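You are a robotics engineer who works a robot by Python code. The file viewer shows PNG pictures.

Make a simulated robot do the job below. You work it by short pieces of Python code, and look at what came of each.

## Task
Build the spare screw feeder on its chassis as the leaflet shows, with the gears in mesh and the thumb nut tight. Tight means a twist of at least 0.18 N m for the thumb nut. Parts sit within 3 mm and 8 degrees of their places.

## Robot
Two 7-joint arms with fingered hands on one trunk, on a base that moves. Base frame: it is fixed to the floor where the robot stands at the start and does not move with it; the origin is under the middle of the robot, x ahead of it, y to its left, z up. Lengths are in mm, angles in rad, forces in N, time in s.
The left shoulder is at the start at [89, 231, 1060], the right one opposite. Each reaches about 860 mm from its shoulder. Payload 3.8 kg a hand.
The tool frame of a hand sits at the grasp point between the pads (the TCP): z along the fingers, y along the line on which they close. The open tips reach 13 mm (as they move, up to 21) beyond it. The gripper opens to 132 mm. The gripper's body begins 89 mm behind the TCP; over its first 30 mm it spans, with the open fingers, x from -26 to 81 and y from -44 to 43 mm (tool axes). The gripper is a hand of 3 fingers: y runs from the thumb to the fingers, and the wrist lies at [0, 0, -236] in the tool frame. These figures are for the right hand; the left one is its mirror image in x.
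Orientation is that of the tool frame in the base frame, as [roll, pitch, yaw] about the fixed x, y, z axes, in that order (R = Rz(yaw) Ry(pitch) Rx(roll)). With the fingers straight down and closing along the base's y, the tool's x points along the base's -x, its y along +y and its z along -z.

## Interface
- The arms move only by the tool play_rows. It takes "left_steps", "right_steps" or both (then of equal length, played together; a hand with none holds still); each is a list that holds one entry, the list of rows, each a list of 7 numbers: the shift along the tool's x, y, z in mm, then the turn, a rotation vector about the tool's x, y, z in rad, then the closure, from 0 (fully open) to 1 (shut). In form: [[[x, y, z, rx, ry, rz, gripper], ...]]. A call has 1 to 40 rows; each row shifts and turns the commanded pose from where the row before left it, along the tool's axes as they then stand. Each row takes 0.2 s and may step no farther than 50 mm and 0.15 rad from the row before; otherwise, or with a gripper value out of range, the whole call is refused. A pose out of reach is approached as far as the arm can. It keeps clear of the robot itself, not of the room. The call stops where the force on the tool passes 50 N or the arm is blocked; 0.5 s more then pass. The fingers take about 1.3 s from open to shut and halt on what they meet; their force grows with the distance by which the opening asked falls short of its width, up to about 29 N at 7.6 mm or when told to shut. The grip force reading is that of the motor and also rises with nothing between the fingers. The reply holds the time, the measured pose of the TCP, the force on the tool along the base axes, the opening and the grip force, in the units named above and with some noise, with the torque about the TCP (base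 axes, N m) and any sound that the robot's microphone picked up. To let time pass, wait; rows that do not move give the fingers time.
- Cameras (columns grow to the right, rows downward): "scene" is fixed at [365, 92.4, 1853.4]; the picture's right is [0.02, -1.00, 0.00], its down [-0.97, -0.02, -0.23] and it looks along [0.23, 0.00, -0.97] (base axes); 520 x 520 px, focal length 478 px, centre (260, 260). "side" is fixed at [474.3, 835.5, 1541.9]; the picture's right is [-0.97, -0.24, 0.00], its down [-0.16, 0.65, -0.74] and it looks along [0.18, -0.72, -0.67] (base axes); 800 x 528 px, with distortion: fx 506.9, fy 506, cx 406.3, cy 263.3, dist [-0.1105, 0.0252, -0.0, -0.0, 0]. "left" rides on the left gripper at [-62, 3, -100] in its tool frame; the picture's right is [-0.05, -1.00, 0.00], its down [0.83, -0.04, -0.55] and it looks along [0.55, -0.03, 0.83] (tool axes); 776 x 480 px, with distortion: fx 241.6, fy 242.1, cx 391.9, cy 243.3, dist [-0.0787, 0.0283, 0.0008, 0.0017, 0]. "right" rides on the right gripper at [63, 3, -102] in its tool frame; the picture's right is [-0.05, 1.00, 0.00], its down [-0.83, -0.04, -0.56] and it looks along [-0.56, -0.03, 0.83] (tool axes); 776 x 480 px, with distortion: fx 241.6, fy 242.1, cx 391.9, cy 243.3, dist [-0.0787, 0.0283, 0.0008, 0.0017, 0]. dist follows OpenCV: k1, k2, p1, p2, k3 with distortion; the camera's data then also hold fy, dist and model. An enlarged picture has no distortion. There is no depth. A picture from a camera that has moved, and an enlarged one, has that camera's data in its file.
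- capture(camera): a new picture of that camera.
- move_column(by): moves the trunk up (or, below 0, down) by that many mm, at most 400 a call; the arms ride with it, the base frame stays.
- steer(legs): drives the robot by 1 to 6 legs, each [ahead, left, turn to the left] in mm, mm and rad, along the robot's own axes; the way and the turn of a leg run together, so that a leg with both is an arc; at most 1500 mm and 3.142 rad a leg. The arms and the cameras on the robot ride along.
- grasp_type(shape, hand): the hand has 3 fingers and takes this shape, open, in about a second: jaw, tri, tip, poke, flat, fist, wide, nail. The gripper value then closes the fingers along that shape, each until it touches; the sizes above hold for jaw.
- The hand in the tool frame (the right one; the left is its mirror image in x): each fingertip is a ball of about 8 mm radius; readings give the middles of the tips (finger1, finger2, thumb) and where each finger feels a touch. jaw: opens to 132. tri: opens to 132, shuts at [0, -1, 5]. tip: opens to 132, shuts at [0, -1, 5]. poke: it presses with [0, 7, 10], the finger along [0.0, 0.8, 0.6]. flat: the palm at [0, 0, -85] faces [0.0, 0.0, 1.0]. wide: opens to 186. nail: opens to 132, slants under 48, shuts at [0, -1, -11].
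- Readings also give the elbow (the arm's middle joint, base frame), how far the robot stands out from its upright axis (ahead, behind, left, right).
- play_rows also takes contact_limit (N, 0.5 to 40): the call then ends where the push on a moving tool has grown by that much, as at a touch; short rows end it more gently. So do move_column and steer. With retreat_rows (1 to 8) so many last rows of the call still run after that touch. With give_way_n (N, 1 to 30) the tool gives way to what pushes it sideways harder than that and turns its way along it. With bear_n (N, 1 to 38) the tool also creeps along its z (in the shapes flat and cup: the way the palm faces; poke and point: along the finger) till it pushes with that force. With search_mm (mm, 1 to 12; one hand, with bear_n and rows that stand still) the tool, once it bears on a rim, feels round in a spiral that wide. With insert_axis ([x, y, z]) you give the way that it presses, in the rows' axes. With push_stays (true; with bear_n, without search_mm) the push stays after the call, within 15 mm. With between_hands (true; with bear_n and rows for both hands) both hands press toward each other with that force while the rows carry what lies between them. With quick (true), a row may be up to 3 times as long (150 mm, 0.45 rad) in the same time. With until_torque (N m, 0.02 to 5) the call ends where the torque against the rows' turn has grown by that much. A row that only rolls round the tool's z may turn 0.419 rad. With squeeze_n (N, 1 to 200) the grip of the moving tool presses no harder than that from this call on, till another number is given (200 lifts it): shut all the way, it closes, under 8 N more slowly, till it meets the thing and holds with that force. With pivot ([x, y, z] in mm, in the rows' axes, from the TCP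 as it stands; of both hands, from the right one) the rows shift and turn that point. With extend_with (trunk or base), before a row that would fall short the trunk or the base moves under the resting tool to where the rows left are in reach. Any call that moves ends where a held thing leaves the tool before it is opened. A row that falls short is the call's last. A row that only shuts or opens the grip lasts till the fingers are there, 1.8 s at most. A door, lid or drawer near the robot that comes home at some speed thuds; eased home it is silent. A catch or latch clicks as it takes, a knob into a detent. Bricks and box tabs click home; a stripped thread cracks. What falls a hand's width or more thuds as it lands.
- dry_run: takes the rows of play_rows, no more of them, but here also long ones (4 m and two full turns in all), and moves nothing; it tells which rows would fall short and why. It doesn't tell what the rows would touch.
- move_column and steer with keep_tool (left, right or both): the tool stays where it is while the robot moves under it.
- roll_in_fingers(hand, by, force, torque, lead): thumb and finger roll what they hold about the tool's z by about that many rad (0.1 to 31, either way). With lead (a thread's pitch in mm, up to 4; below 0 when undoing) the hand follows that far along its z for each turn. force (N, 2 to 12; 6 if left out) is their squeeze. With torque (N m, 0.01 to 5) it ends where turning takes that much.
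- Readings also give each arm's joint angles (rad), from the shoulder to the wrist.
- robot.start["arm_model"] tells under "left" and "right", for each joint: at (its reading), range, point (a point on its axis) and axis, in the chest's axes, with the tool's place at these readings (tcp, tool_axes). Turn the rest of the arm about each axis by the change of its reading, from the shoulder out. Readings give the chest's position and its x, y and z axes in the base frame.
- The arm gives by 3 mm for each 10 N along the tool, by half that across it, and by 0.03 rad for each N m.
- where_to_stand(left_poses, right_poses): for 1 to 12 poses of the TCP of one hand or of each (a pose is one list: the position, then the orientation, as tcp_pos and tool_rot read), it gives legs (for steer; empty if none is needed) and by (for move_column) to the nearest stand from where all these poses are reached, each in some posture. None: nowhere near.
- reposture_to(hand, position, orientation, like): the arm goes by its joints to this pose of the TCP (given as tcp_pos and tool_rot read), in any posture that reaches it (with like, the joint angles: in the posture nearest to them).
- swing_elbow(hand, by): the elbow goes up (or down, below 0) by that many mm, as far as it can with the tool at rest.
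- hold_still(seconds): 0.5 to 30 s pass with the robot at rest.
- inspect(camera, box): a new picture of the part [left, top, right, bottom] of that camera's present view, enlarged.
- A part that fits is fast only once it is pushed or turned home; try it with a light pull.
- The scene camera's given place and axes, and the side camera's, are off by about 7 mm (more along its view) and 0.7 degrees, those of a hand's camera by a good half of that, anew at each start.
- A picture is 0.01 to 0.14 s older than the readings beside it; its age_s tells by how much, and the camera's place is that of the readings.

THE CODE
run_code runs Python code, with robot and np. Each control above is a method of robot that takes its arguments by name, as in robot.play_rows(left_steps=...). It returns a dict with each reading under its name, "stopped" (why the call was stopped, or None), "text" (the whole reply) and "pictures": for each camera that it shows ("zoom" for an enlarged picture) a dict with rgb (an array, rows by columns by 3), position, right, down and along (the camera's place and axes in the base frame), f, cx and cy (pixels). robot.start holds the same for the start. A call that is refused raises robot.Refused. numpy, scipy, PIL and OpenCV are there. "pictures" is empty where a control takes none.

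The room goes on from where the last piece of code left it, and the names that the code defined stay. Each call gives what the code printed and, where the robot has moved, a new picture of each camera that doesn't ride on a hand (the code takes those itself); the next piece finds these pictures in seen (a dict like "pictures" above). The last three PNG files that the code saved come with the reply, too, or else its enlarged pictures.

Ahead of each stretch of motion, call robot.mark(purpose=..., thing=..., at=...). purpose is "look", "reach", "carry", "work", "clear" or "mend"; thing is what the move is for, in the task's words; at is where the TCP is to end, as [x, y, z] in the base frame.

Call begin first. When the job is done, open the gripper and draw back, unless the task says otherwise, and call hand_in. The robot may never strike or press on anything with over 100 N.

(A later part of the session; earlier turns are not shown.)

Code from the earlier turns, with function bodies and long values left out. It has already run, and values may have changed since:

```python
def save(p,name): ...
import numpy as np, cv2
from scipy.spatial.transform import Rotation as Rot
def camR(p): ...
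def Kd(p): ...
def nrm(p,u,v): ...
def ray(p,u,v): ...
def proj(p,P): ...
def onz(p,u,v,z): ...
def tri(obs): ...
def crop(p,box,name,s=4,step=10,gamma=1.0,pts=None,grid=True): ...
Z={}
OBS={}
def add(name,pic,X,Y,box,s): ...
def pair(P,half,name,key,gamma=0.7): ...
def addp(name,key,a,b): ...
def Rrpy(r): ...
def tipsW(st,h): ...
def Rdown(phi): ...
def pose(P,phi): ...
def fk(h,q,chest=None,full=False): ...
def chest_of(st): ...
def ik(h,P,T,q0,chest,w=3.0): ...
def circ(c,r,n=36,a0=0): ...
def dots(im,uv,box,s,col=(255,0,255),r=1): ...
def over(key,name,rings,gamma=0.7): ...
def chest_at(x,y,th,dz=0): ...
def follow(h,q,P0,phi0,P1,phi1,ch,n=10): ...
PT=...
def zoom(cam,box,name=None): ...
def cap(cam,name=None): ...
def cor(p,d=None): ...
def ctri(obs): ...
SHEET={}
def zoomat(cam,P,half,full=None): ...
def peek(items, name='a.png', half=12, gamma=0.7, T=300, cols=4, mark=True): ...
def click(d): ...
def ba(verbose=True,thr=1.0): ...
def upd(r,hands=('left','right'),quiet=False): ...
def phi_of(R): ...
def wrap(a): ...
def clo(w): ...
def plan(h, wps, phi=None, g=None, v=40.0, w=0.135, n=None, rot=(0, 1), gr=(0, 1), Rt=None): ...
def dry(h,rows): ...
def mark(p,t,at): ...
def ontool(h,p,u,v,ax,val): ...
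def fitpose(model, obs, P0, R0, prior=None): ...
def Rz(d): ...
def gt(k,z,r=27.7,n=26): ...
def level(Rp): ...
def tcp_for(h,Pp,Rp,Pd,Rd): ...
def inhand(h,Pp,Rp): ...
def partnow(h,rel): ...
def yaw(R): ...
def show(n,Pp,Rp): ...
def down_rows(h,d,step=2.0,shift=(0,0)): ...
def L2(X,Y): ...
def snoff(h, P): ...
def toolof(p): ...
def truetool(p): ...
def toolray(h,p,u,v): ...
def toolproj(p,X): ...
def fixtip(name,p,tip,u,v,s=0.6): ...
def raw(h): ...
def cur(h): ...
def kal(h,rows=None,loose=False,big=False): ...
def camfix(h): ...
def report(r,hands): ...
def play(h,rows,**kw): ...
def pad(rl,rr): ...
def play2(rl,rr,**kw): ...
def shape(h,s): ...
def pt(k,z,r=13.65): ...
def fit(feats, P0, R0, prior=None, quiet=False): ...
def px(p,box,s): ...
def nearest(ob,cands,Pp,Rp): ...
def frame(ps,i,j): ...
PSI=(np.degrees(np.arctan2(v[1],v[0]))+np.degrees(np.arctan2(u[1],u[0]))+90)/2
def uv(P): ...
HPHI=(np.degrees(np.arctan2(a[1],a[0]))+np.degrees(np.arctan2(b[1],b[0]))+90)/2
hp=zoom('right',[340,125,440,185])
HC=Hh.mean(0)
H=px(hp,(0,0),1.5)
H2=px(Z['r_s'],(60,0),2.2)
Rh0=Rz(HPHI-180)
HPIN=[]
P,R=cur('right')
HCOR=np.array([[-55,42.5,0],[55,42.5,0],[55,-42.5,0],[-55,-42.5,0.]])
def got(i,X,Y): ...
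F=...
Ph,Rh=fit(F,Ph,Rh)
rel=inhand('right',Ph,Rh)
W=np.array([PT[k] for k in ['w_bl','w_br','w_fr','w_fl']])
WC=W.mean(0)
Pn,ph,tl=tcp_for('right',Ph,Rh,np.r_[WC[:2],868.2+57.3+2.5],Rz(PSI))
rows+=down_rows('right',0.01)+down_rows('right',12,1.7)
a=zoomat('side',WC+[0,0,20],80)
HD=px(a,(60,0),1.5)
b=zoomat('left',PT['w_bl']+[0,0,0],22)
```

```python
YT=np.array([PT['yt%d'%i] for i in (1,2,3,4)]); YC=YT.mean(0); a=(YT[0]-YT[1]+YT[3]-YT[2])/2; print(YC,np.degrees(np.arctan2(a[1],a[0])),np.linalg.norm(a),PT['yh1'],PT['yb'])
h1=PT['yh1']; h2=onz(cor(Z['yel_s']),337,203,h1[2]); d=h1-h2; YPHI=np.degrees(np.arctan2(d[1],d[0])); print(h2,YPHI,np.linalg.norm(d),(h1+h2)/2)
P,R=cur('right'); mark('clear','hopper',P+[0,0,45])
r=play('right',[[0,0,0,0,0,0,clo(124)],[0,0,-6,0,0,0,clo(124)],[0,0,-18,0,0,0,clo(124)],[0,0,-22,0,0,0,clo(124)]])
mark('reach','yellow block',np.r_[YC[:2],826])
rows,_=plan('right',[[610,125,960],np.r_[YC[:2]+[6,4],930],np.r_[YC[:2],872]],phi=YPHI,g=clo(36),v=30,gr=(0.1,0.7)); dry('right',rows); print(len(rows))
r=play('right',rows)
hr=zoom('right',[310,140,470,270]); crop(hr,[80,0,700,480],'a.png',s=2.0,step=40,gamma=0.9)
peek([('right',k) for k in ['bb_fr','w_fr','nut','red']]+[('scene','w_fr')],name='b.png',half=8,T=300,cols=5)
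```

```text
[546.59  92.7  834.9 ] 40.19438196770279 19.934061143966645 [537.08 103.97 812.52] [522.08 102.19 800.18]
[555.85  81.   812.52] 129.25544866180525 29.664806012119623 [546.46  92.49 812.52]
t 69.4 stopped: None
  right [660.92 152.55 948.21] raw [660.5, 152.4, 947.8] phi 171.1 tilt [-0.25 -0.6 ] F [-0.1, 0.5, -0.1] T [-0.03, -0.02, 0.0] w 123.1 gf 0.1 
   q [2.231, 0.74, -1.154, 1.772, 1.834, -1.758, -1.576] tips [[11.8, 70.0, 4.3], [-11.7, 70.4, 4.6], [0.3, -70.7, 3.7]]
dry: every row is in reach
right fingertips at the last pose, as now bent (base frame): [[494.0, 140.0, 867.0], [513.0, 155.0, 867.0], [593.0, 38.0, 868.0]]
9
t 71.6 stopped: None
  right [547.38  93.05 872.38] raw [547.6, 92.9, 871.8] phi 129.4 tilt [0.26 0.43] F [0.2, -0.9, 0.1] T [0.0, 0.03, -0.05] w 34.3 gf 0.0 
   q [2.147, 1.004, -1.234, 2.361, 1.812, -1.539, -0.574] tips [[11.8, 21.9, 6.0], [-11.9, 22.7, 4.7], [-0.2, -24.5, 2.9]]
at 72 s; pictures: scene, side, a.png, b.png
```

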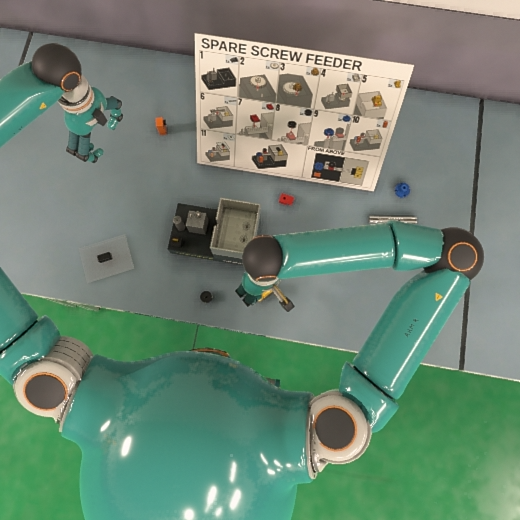

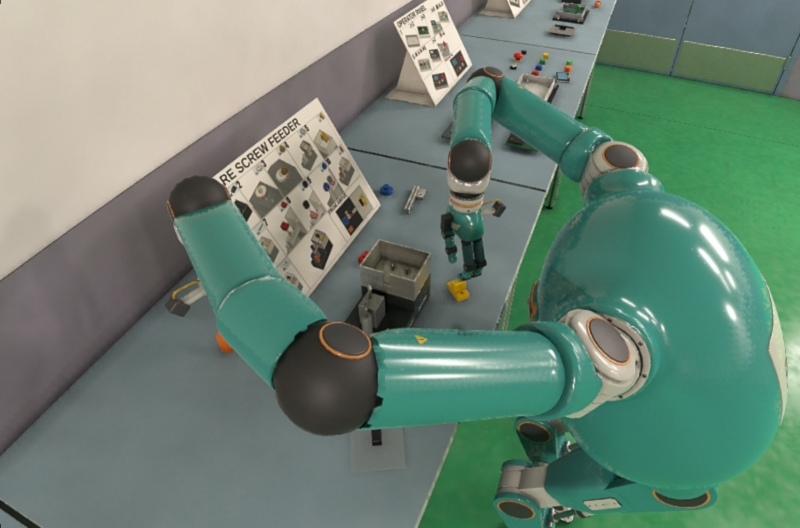

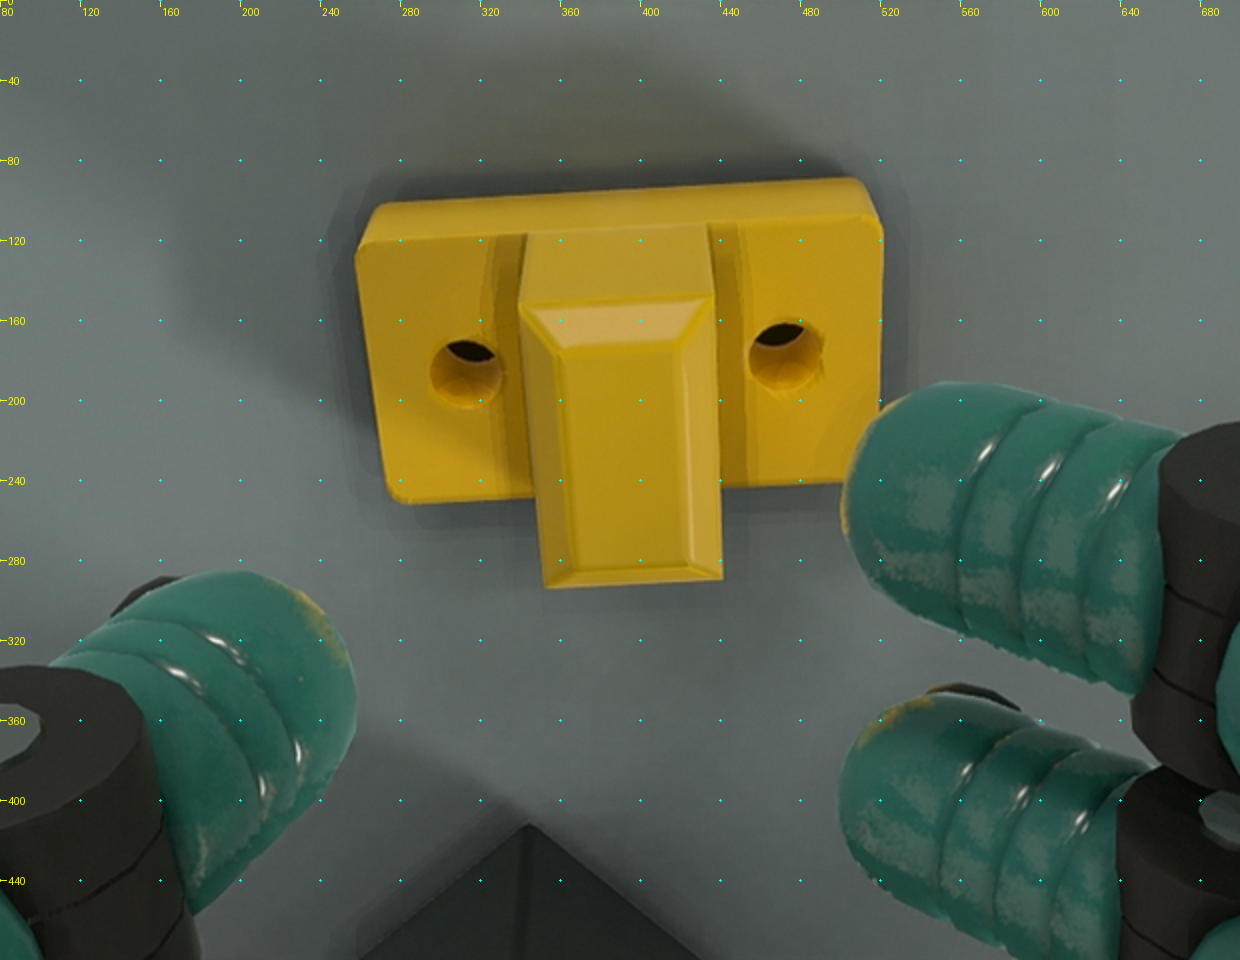

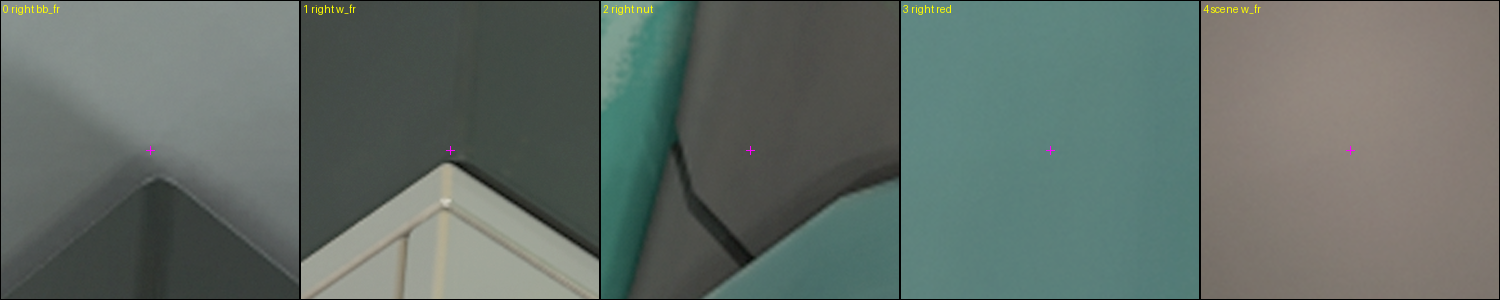

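```python
H=px(hr,(80,0),2.0)
click({1:(449,157)}); OBS['yh1'].append(H(785,357)); OBS['yh2']=[H(466,373),(Z['yel_s'],337,203)]
OBS['yt1'].append(H(690,566)) if False else None
OBS['yc1']=[H(714,293),(Z['yel_s'],275,356),(Z['yel_d'],883-380,184)]
OBS['yc2']=[H(723,579),(Z['yel_s'],166,207),(Z['yel_d'],733-380,236)]
OBS['yc3']=[H(544,588),(Z['yel_s'],248,141),(Z['yel_d'],679-380,172)]
ba(); P,R=camfix('right')
h1,h2=PT['yh1'],PT['yh2']; d=h1-h2; YPHI=np.degrees(np.arctan2(d[1],d[0])); Y0=(h1+h2)/2; Ry=Rz(YPHI-180); print(YPHI,np.linalg.norm(d),Y0)
for k in ['yc1','yc2','yc3','yt1','yt2','yb']: print(k,Ry.T@(PT[k]-Y0))
for X,Y in [(355,243),(883,214),(388,505)]: print(Ry.T@(onz(cor(hr),*H(X,Y)[1:],Y0[2])-Y0))
```

```text
scene [ 1.43  0.06  0.07  0.43 -5.92  4.71]
side [ 3.01 -2.23  2.92  0.65 -0.46  3.79]
left [ -0.48  -0.1  -12.14   0.19   3.71   3.69]
right [ 0.65 -0.45  5.6   2.47  1.01 -1.36]
rms 0.23 big: [('yc1', 'scene', 0, 2.1)]
stop noise max [1.14 0.8  0.74 1.39 1.71 1.14]
129.2400129524774 29.707446693000453 [546.41  92.56 812.77]
yc1 [ -7.97 -13.19  18.76]
yc2 [-7.99 12.91 19.14]
yc3 [ 7.9  13.21 18.63]
yt1 [-5.21 10.33 22.54]
yt2 [-4.84 -9.55 22.33]
yb [-22.93 -12.73 -12.52]
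[ 23.65 -12.62   0.  ]
[-23.7  -12.95   0.  ]
[23.91 13.21  0.  ]
at 72 s; pictures: none, as the robot has not moved
```

```python
del OBS['yc1']
Rt_=Rdown(YPHI); tgt=Y0+[0,0,17]-Rt_@np.array([1.2,0,0])
rows,_=plan('right',[tgt],phi=YPHI,g=clo(27),v=14); r=play('right',rows)
r=play('right',[[0,0,0,0,0,0,1.0]]*3,squeeze_n=14)
hr=zoom('right',[310,140,470,270]); crop(hr,[80,0,700,480],'a.png',s=1.6,step=40,gamma=0.9)
print(inhand('right',Y0,Ry)[0])
```

```text
t 73.0 stopped: None
  right [547.37  93.68 829.78] raw [547.2, 94.3, 829.2] phi 129.5 tilt [-0.03 -0.21] F [-0.3, 0.7, 0.3] T [-0.01, 0.01, -0.03] w 27.6 gf 0.0 
   q [2.058, 0.962, -1.314, 2.372, 1.667, -1.504, -0.552] tips [[11.9, 20.9, 5.5], [-12.4, 20.9, 4.1], [-0.1, -21.4, 4.6]]
t 74.6 stopped: None
  right [547.37  93.68 829.78] raw [547.3, 94.0, 829.5] phi 129.4 tilt [-0.   -0.26] F [-0.4, 0.7, -0.5] T [0.0, 0.01, -0.01] w 10.3 gf 14.1 
   q [2.058, 0.962, -1.314, 2.372, 1.667, -1.504, -0.552] tips [[12.0, 13.3, 6.1], [-11.4, 13.4, 4.1], [0.1, -14.4, 3.4]]
  > left_mean force: [-0.27, 0.06, -0.06]
  > right_mean force: [-0.13, 0.11, -0.02]
  > right_touch: [[10.8, 6.3, 6.2], [-11.2, 8.0, 5.0], [0.1, -7.8, 4.1]]
[ 1.4  -0.19 17.01]
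at 75 s; pictures: scene, side, a.png
```

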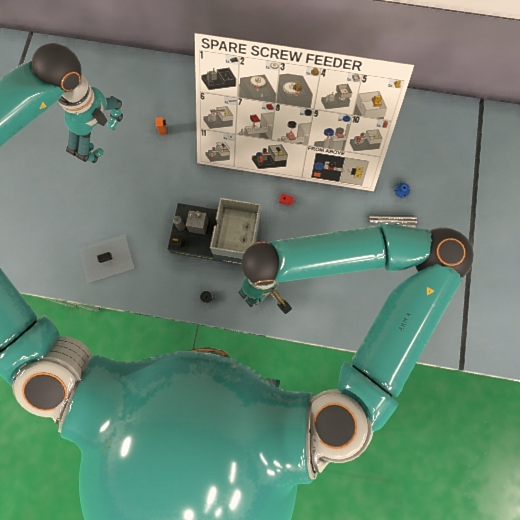

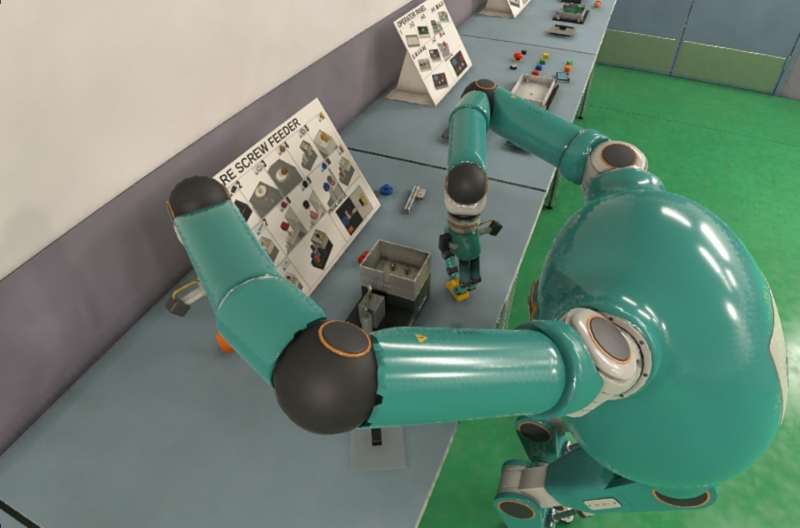

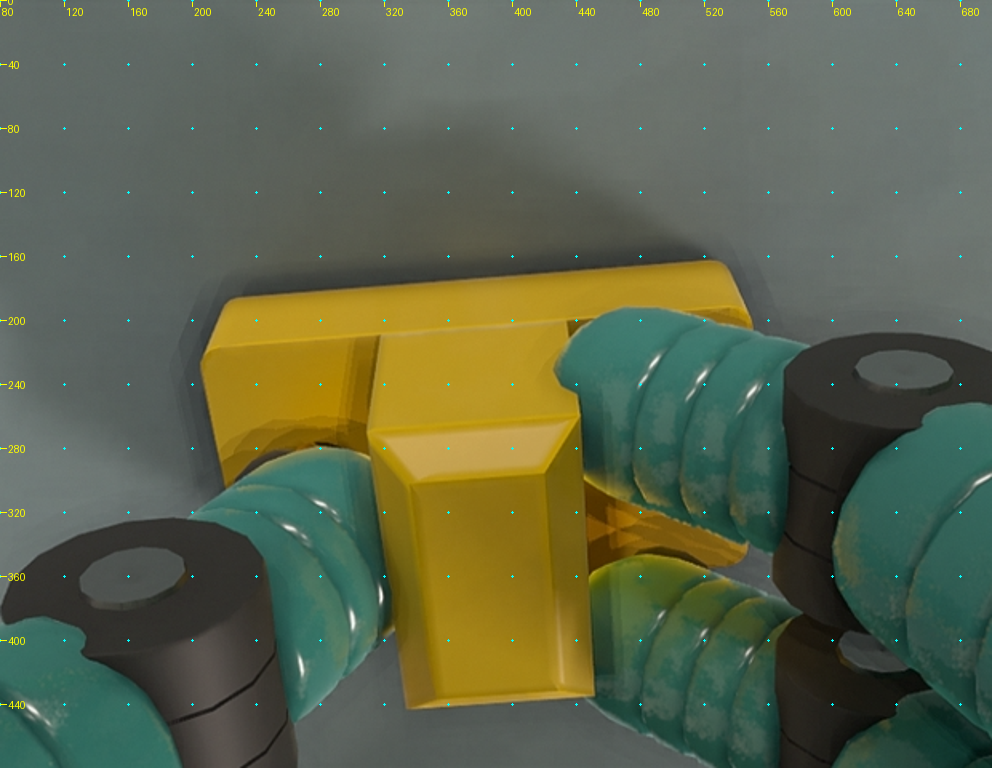

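```python
Hc=np.r_[WC[:2],917.6]; Rc=Rz(PSI)
PT['hp1']=Hc+Rc@[15,-18,-33.1]; PT['hp2']=Hc+Rc@[-15,-18,-33.1]
for i in range(4): PT['HH%d'%i]=Hc+Rc@HCOR[i]
PT['sl1']=Hc+Rc@[7,42.5,0]; PT['sl2']=Hc+Rc@[-7,42.5,0]
peek([(c,k) for c in ['scene','side'] for k in ['hp1','hp2','HH0','HH1','HH2','HH3','sl1','sl2']],name='a.png',half=8,T=300,cols=4)
```

```text
at 75 s; pictures: a.png
```

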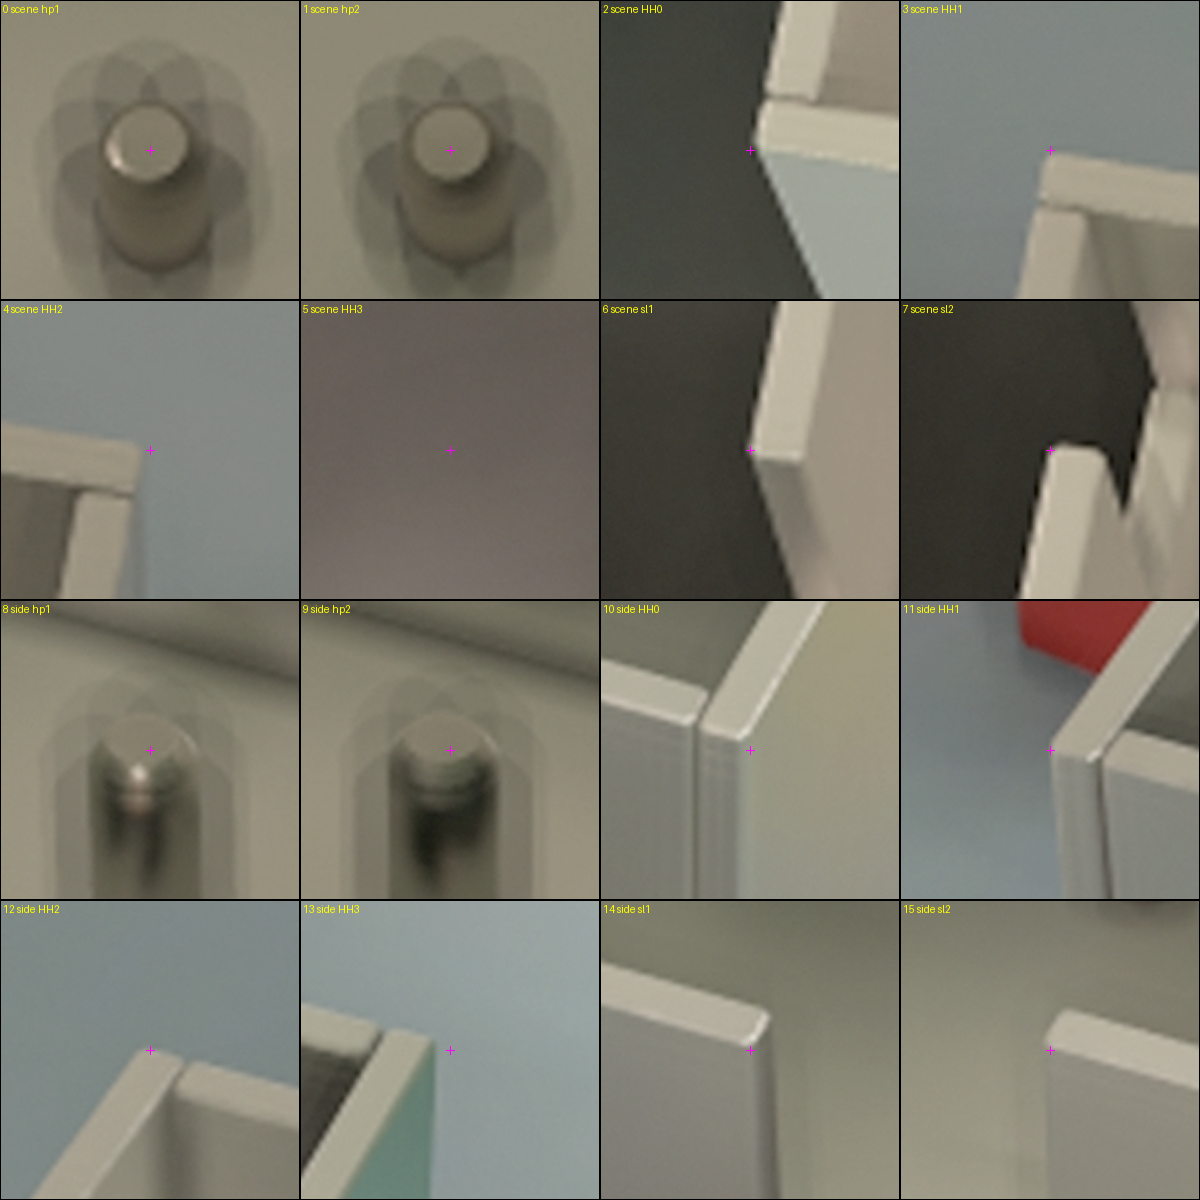

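```python
click({0:(150,142),1:(450,142),2:(755,150),3:(1046,152),4:(141,445),6:(750,455),7:(1048,446),8:(144,738),9:(444,738),10:(744,741),11:(1051,745),12:(143,1049),13:(436,1039),14:(751,1046),15:(1045,1040)})
ba(False)
for k in ['hp1','hp2','HH0','HH1','HH2','sl1','sl2']: print(k,uv(PT[k]))
HPc=(PT['hp1']+PT['hp2'])/2; d=PT['hp1']-PT['hp2']; print(HPc,np.degrees(np.arctan2(d[1],d[0])))
Yb=Y0-[0,0,12.7]; rel=inhand('right',Yb,Ry)
Pn,ph,tl=tcp_for('right',Yb,Ry,HPc+[0,0,16],Rz(PSI)); print(Pn,ph)
mark('carry','yellow block',Pn-[0,0,29]); P,R=cur('right')
rows,_=plan('right',[P+[2,0,60],[580,108,960],Pn+[-8,4,36],Pn],phi=ph,v=28,rot=(0.1,0.8)); print(len(rows))
r=play('right',rows)
hr=zoom('right',[310,140,470,270]); crop(hr,[80,0,700,480],'a.png',s=2,step=40,gamma=0.9)
peek([('right',k) for k in ['HH0','HH1','HH2','HH3','stud','red']],name='b.png',half=8,T=250,cols=6)
hd=zoomat('side',HPc+[0,0,22],42); crop(hd,[140,0,660,525],'c.png',s=2,step=40,gamma=0.8);
```

```text
hp1 [ 17.98  15.27 885.21]
hp2 [ 17.98 -14.71 885.21]
HH0 [-42.26 -54.76 917.79]
HH1 [-42.62  54.75 918.07]
HH2 [ 42.01  55.12 917.93]
sl1 [-42.44   6.82 917.79]
sl2 [-42.57  -6.87 918.24]
[658.19 133.2  885.21] -9.15858903344697
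[658.17 134.67 930.91] 171.05059437141693
13
t 77.8 stopped: None
  right [659.13 133.97 929.73] raw [659.5, 134.3, 929.3] phi 170.8 tilt [-0.05 -0.06] F [-0.1, 0.5, -0.4] T [0.03, -0.01, 0.01] w 10.3 gf 14.1 
   q [2.185, 0.801, -1.161, 1.845, 1.812, -1.726, -1.578] tips [[12.0, 13.3, 6.1], [-11.4, 13.4, 4.1], [0.1, -14.4, 3.4]]
  > right_touch: [[12.0, 7.2, 5.2], [-10.2, 7.6, 5.7], [0.1, -9.6, 4.7]]
at 78 s; pictures: scene, side, a.png, b.png, c.png
```

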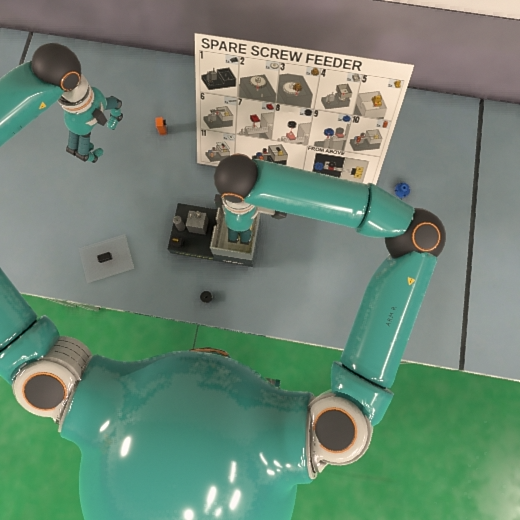

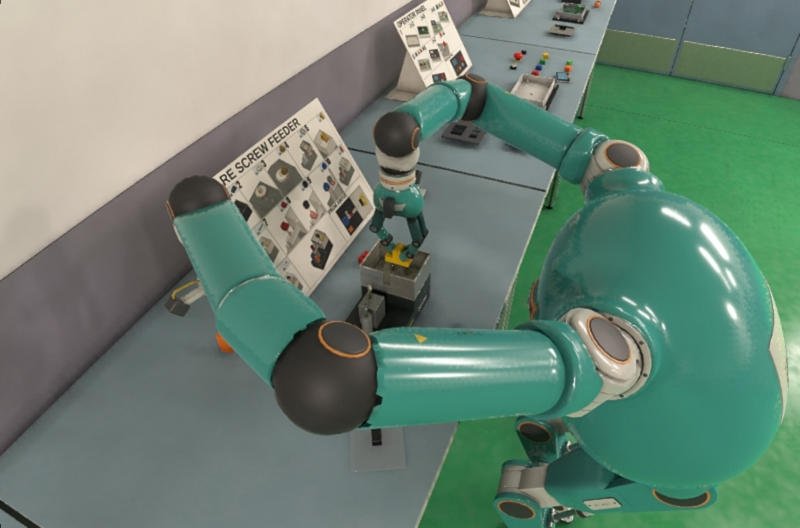

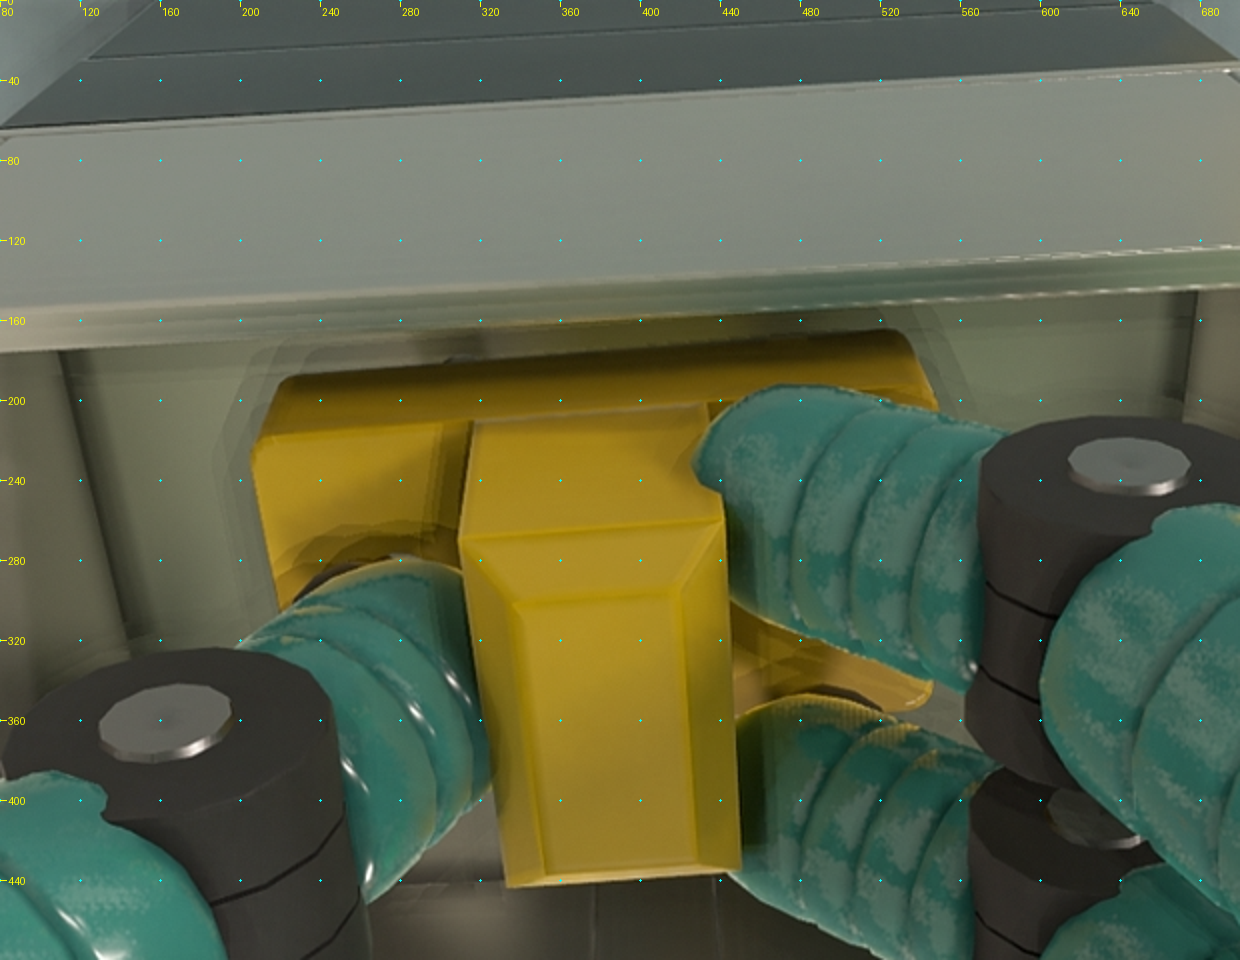

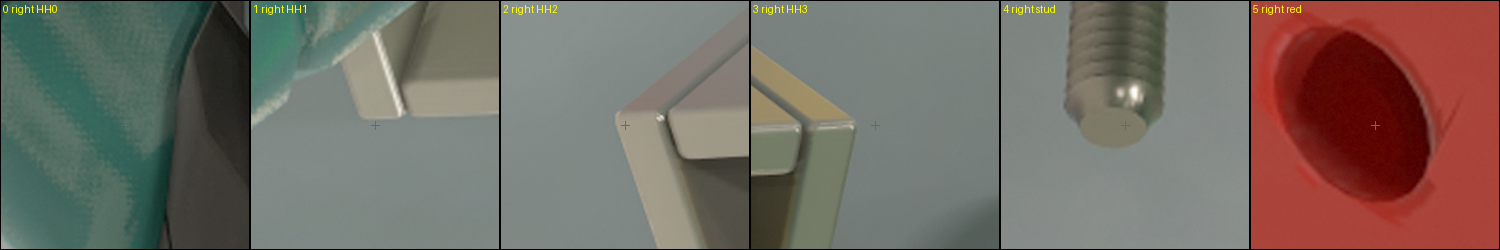

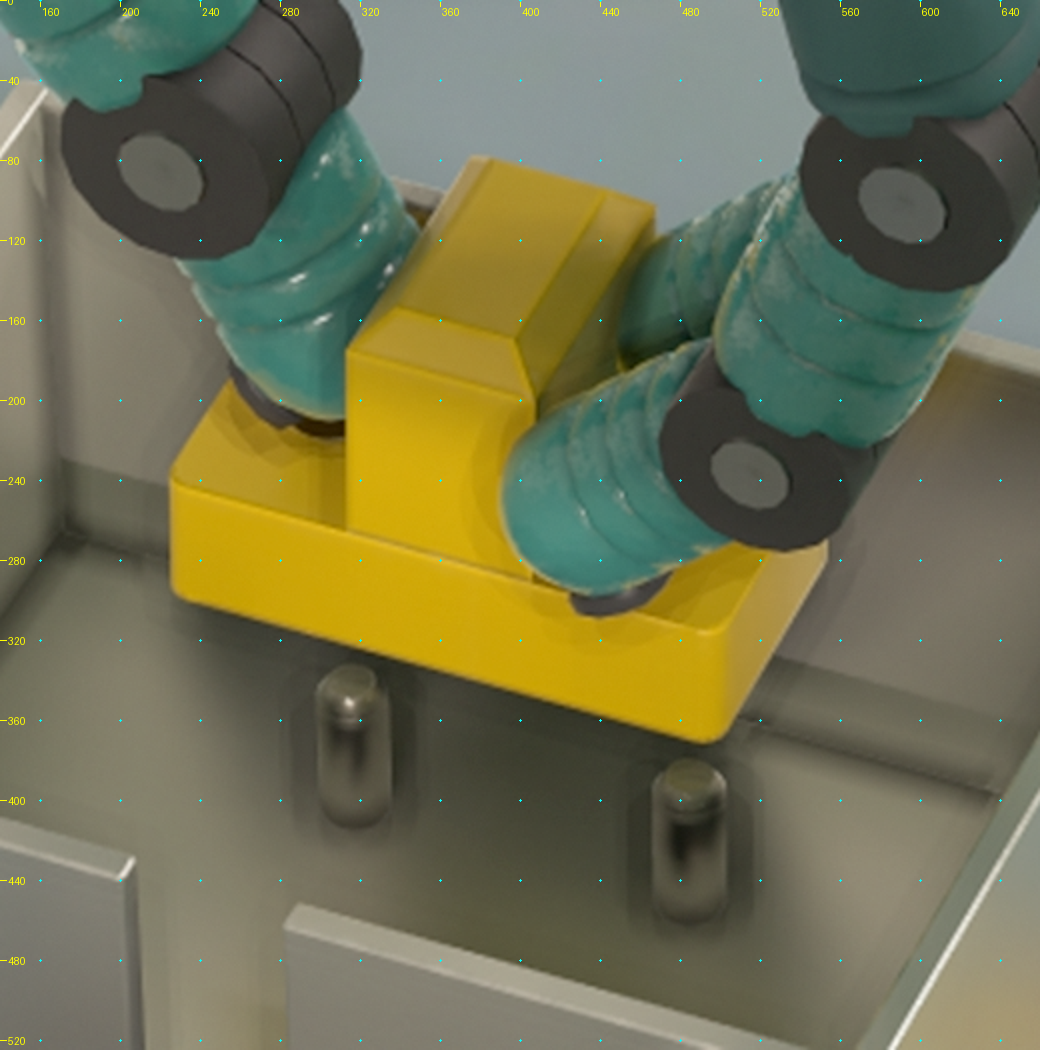

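```python
click({1:(361,119),2:(613,111),3:(856,121),4:(1113,128),5:(1353,115)})
H=px(hr,(80,0),2); D=px(hd,(140,0),2); OBS['hp1'].append(D(352,685)); OBS['hp2'].append(D(690,779)); ba(False); camfix('right')
zs=31.6; zf=12.7
F=[('p',[8,-13,zs],H(460,540)),('p',[-8,-13,zs],H(723,520)),('p',[8,13,zs],H(507,887)),('p',[-8,13,zs],H(741,870)),('p',[8,-13,zf],H(473,421)),('p',[-8,-13,zf],H(708,404)),
('l',([-20,-13,0],[20,-13,0]),H(320,373)),('l',([-20,-13,0],[20,-13,0]),H(860,331)),
('p',[8,13,zs],D(348,350)),('p',[-8,13,zs],D(534,399)),('p',[-8,-13,zs],D(655,205)),('p',[8,13,zf],D(348,530)),('p',[-8,13,zf],D(534,582)),('l',([-20,13,0],[20,13,0]),D(200,603)),('l',([-20,13,0],[20,13,0]),D(690,739))]
Py,Ryy=fit(F,*partnow('right',rel)); show('yellow',Py,Ryy); rel=inhand('right',Py,Ryy); print(rel[0])
HPc=(PT['hp1']+PT['hp2'])/2; print(HPc)
Pn,ph,tl=tcp_for('right',Py,Ryy,HPc+[0,0,2.5],Rz(PSI)); print(Pn,ph,tl, uv(Pn))
```

```text
errs [0.31 0.04 0.33 0.28 0.03 0.11 0.23 0.15 0.15 0.27 0.49 0.04 0.09 0.37 0.47] sd [0.12 0.12 0.08 0.26 0.26 0.19]
yellow [659.88 132.47 900.68] tilt [-1.1 -0.5] yaw -8.0
[ 1.16 -1.38 28.93]
[658.36 133.17 884.9 ]
[657.75 134.83 916.32] 169.53030268480217 [-0.02  0.01 -0.  ] [ 16.45  -0.41 916.32]
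at 78 s; pictures: none, as the robot has not moved
```

```python
rows,_=plan('right',[Pn],phi=ph,Rt=tl,v=4.5)
# continue straight down in the end orientation
Re=Rdown(ph)@Rot.from_rotvec(tl).as_matrix()
def dn(Re,d,step,g): n=int(np.ceil(d/step)); return [[float(x) for x in Re.T@[0,0,-d/n]]+[0,0,0,g] for i in range(n)]
rows+=[[0,0,0,0,0,0,1.0]]+dn(Re,19,1.9,1.0)
r=play('right',rows,contact_limit=4); show('yellow',*partnow('right',rel))
hd=zoomat('side',HPc+[0,0,10],42); crop(hd,[140,0,660,525],'c.png',s=1.6,step=40,gamma=0.8);
hr=zoom('right',[310,140,470,270]); crop(hr,[80,0,700,480],'a.png',s=1.6,step=40,gamma=0.9);
```

```text
t 81.4 stopped: stopped in row 15 (right hand): the force on the tool changed by as much as was asked; the commanded pose now lies on the row's line, as far along as the tool got
  right [658.04 134.86 900.4 ] raw [657.5, 134.7, 900.2] phi 169.7 tilt [-1.12 -0.59] F [0.0, 0.3, 1.4] T [-0.01, -0.04, 0.01] w 10.4 gf 14.0 
   q [2.131, 0.787, -1.201, 1.855, 1.768, -1.686, -1.559] tips [[12.0, 13.3, 6.1], [-11.4, 13.4, 4.1], [0.1, -14.4, 3.4]]
  > right_touch: [[11.0, 7.4, 5.8], [-12.1, 8.7, 5.1], [1.2, -8.5, 4.9]]
yellow [658.63 133.18 871.47] tilt [0.05 0.05] yaw -8.9
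at 81 s; pictures: scene, side, c.png, a.png
```

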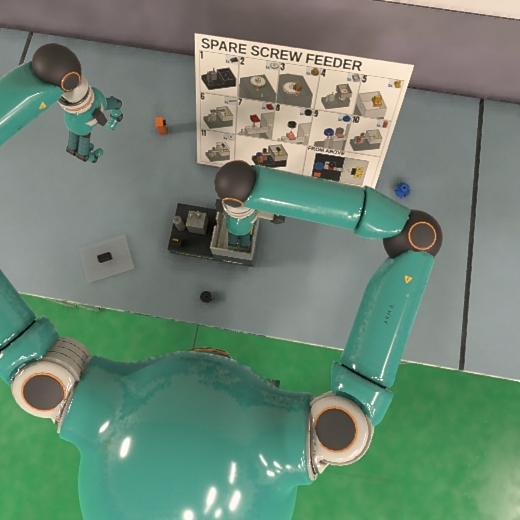

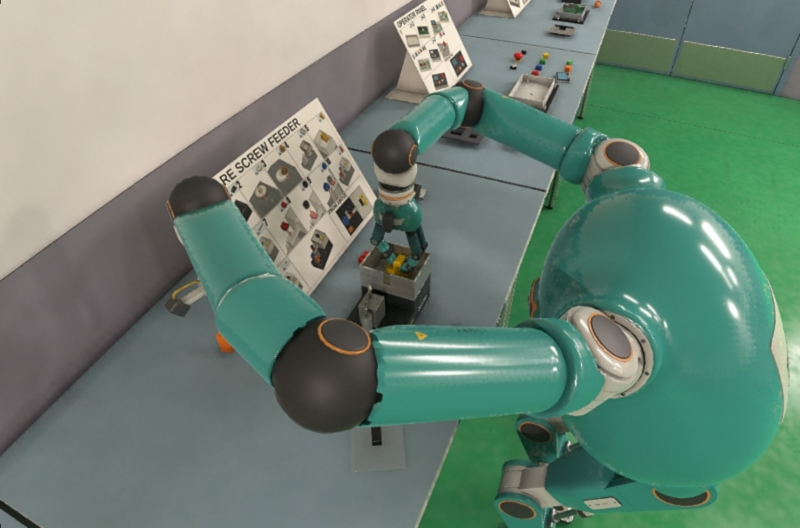

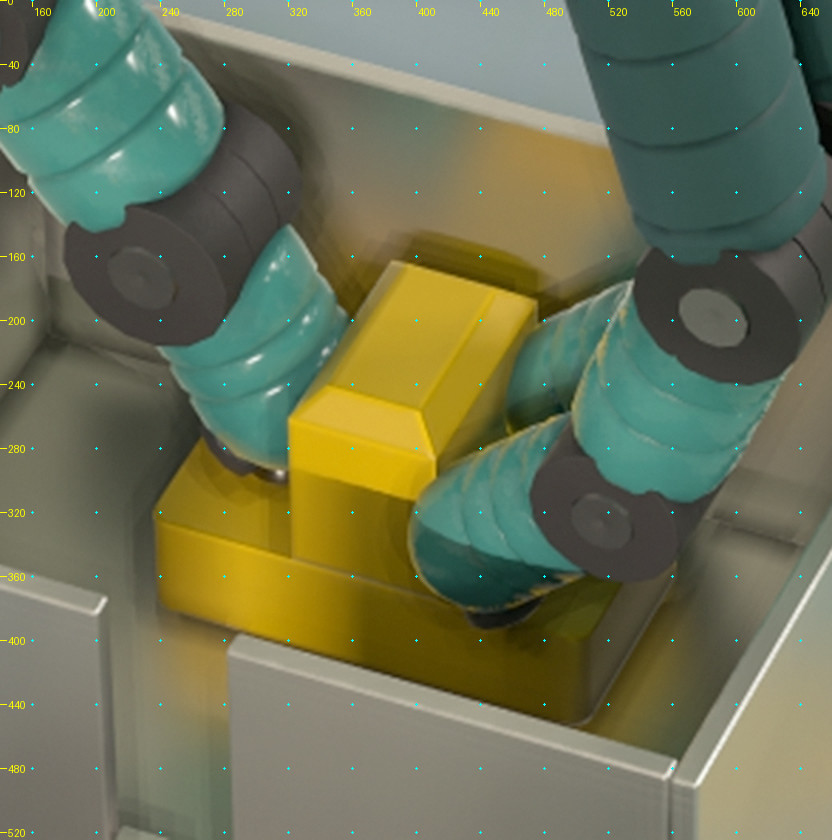

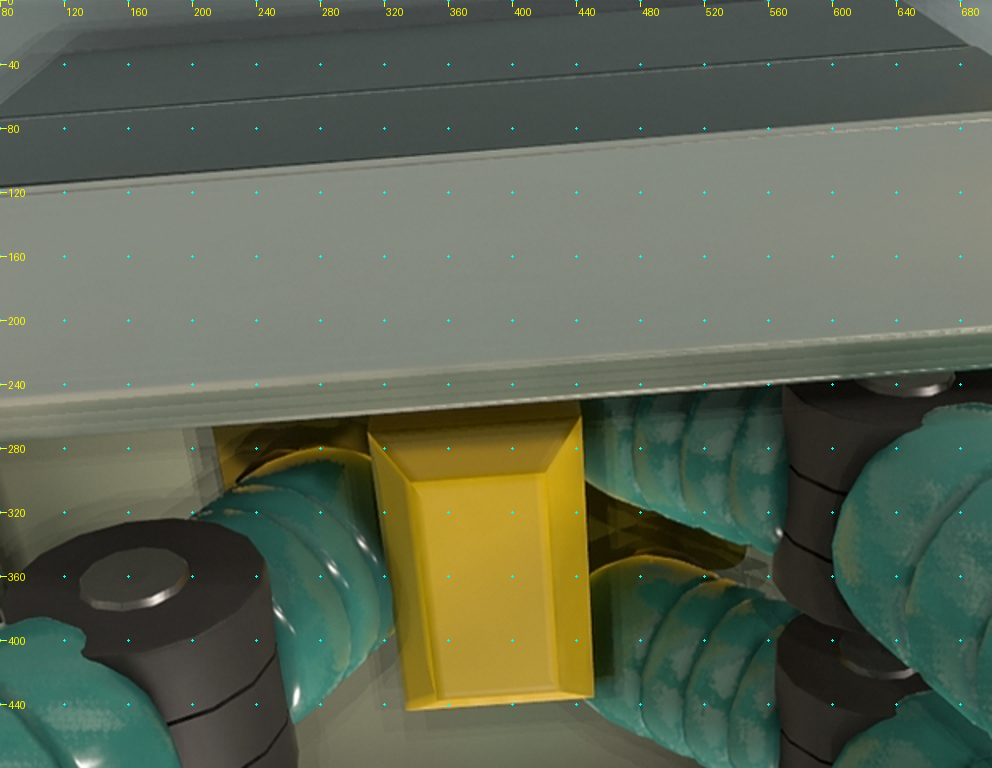

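```python
P,R=cur('right'); mark('clear','yellow block',P+[0,0,45]); g=clo(23)
r=play('right',[[0,0,0,0,0,0,g]]+[[float(x) for x in R.T@[0,0,d]]+[0,0,0,g] for d in (5,14,22)])
for k in ['railH','railh','rail_a','rail_b','rail_c','rail_d','rail_t1','rail_t2','blue','r2b','red']: print(k,PT[k])
pair(PT['railH']+[8,20,0],62,'a.png','rail')
b=zoomat('side',PT['railH']+[0,-5,0],28); Z['rail_d2']=b; crop(b,[100,0,700,525],'b.png',s=2,step=40,gamma=0.8)
b=zoomat('scene',PT['railH']+[5,-5,0],30); Z['rail_s2']=b; crop(b,[0,60,520,460],'c.png',s=2,step=40,gamma=0.8)
```

```text
t 83.3 stopped: None
  right [658.17 134.45 941.85] raw [658.1, 133.6, 942.0] phi 169.8 tilt [-1.15 -0.57] F [1.1, 0.2, -0.4] T [0.0, -0.01, -0.02] w 22.0 gf 0.0 
   q [2.19, 0.792, -1.15, 1.813, 1.836, -1.752, -1.573] tips [[12.6, 19.9, 6.5], [-12.2, 19.1, 5.0], [0.2, -21.3, 3.8]]
railH [ 697.43 -226.79  808.54]
railh [ 697.36 -245.1   808.29]
rail_a [ 719.37 -147.45  814.2 ]
rail_b [ 717.92 -254.58  813.68]
rail_c [ 706.06 -253.9   814.34]
rail_d [ 707.38 -146.92  814.42]
rail_t1 [ 687.19 -251.81  808.29]
rail_t2 [ 687.27 -214.2   808.88]
blue [ 787.24 -227.74  821.51]
r2b [755.41  59.09 800.05]
red [761.33  47.13 814.4 ]
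at 83 s; pictures: scene, side, a.png, b.png, c.png
```

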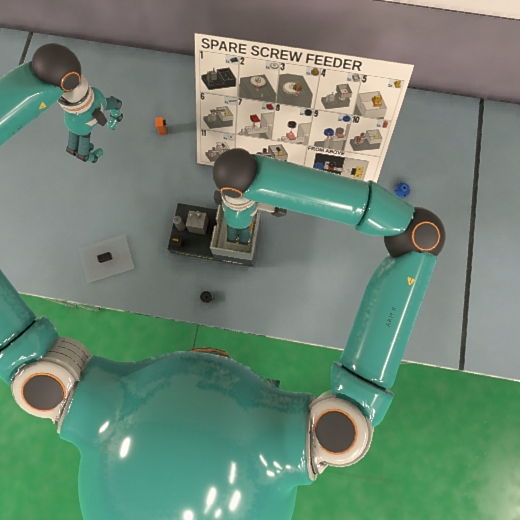

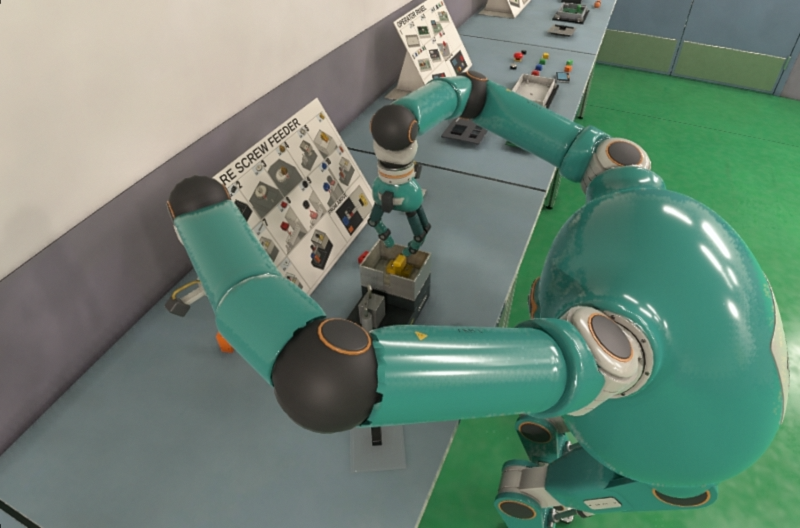

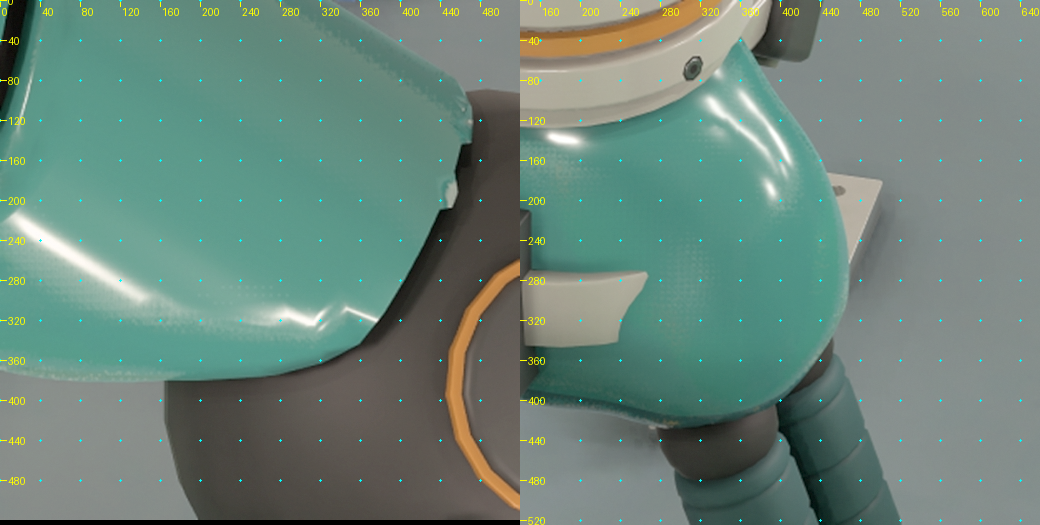

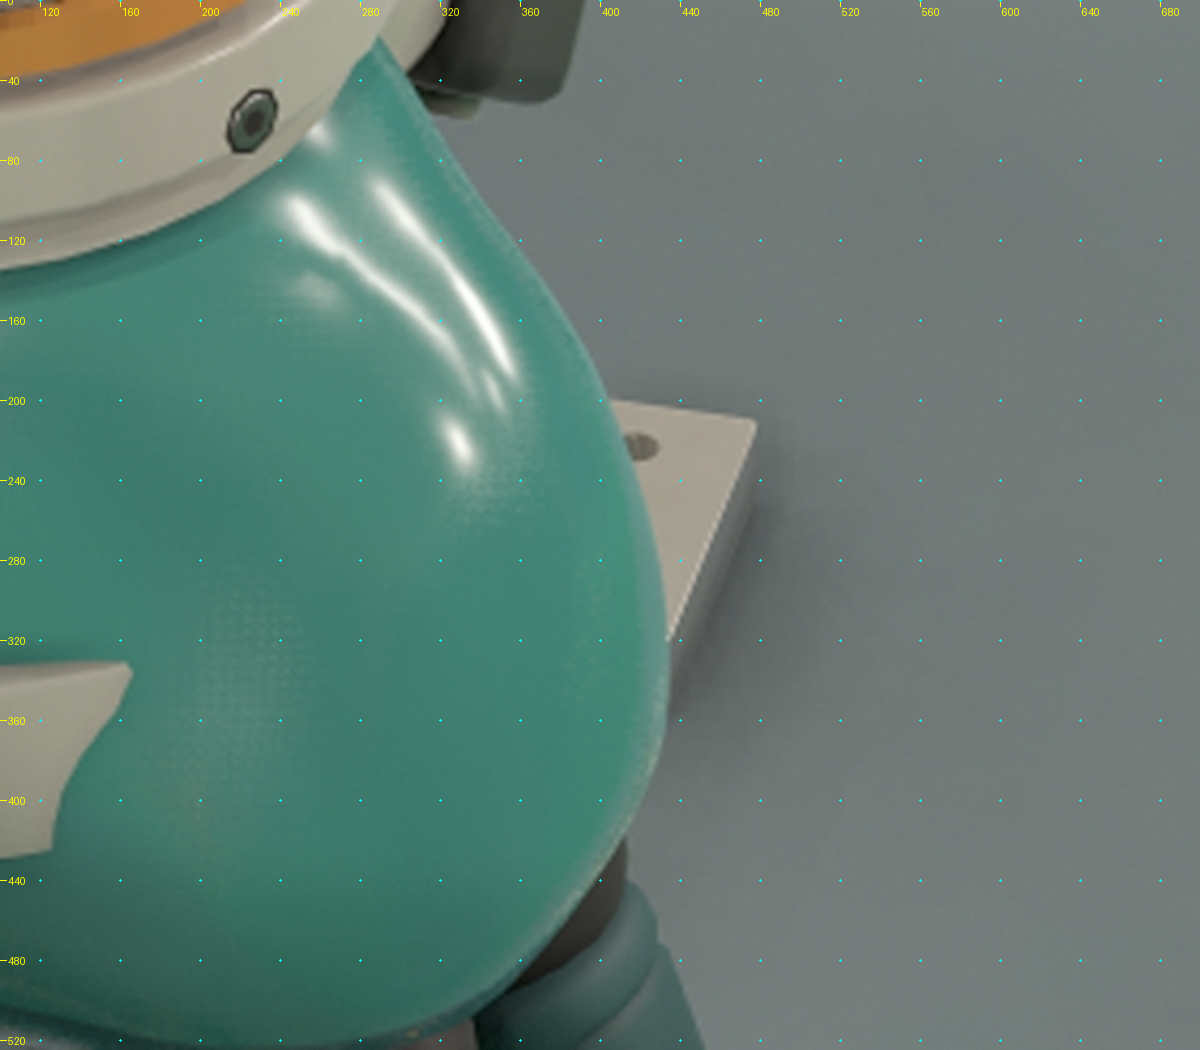

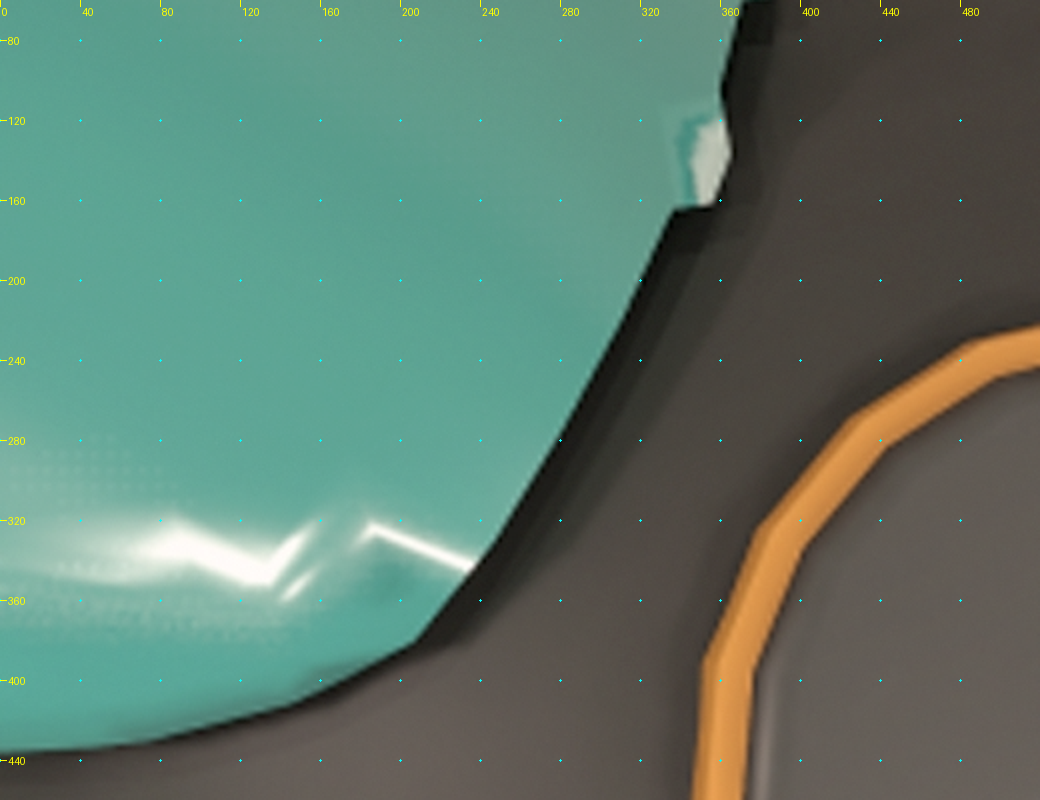

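```python
a=(PT['rail_a']+PT['rail_d'])/2; b=(PT['rail_b']+PT['rail_c'])/2; e=(a-b); e[2]=0; print(np.linalg.norm(e)); e/=np.linalg.norm(e); RPHI=np.degrees(np.arctan2(e[1],e[0]))+90; print(RPHI)
gp=a-13.7*e; gp[2]=815.3
mark('reach','rail',gp)
rows,_=plan('right',[[668,85,958],[700,-90,925],gp+[0,0,42]],phi=RPHI,g=clo(30),v=38); dry('right',rows); print(len(rows))
r=play('right',rows)
hr=zoom('right',[300,20,490,300]); crop(hr,[220,0,560,480],'a.png',s=2.6,step=40,gamma=0.9)
peek([('right',k) for k in ['railH','railh','blue','rail_t1','rail_t2']],name='b.png',half=8,T=300,cols=5)
```

```text
107.06728302349066
179.26045751782405
dry: every row is in reach
right fingertips at the last pose, as now bent (base frame): [[693.0, -172.0, 849.0], [694.0, -148.0, 850.0], [734.0, -161.0, 851.0]]
12
t 86.2 stopped: None
  right [ 712.37 -160.52  855.67] raw [712.9, -160.8, 854.8] phi 179.0 tilt [-0.45  0.26] F [0.8, 0.1, -0.8] T [-0.01, 0.02, 0.03] w 27.6 gf 0.0 
   q [1.815, 1.396, -1.141, 1.724, 1.686, -1.611, -2.517] tips [[12.2, 23.5, 5.6], [-12.2, 21.6, 5.7], [-1.1, -23.8, 3.2]]
at 86 s; pictures: scene, side, a.png, b.png
```

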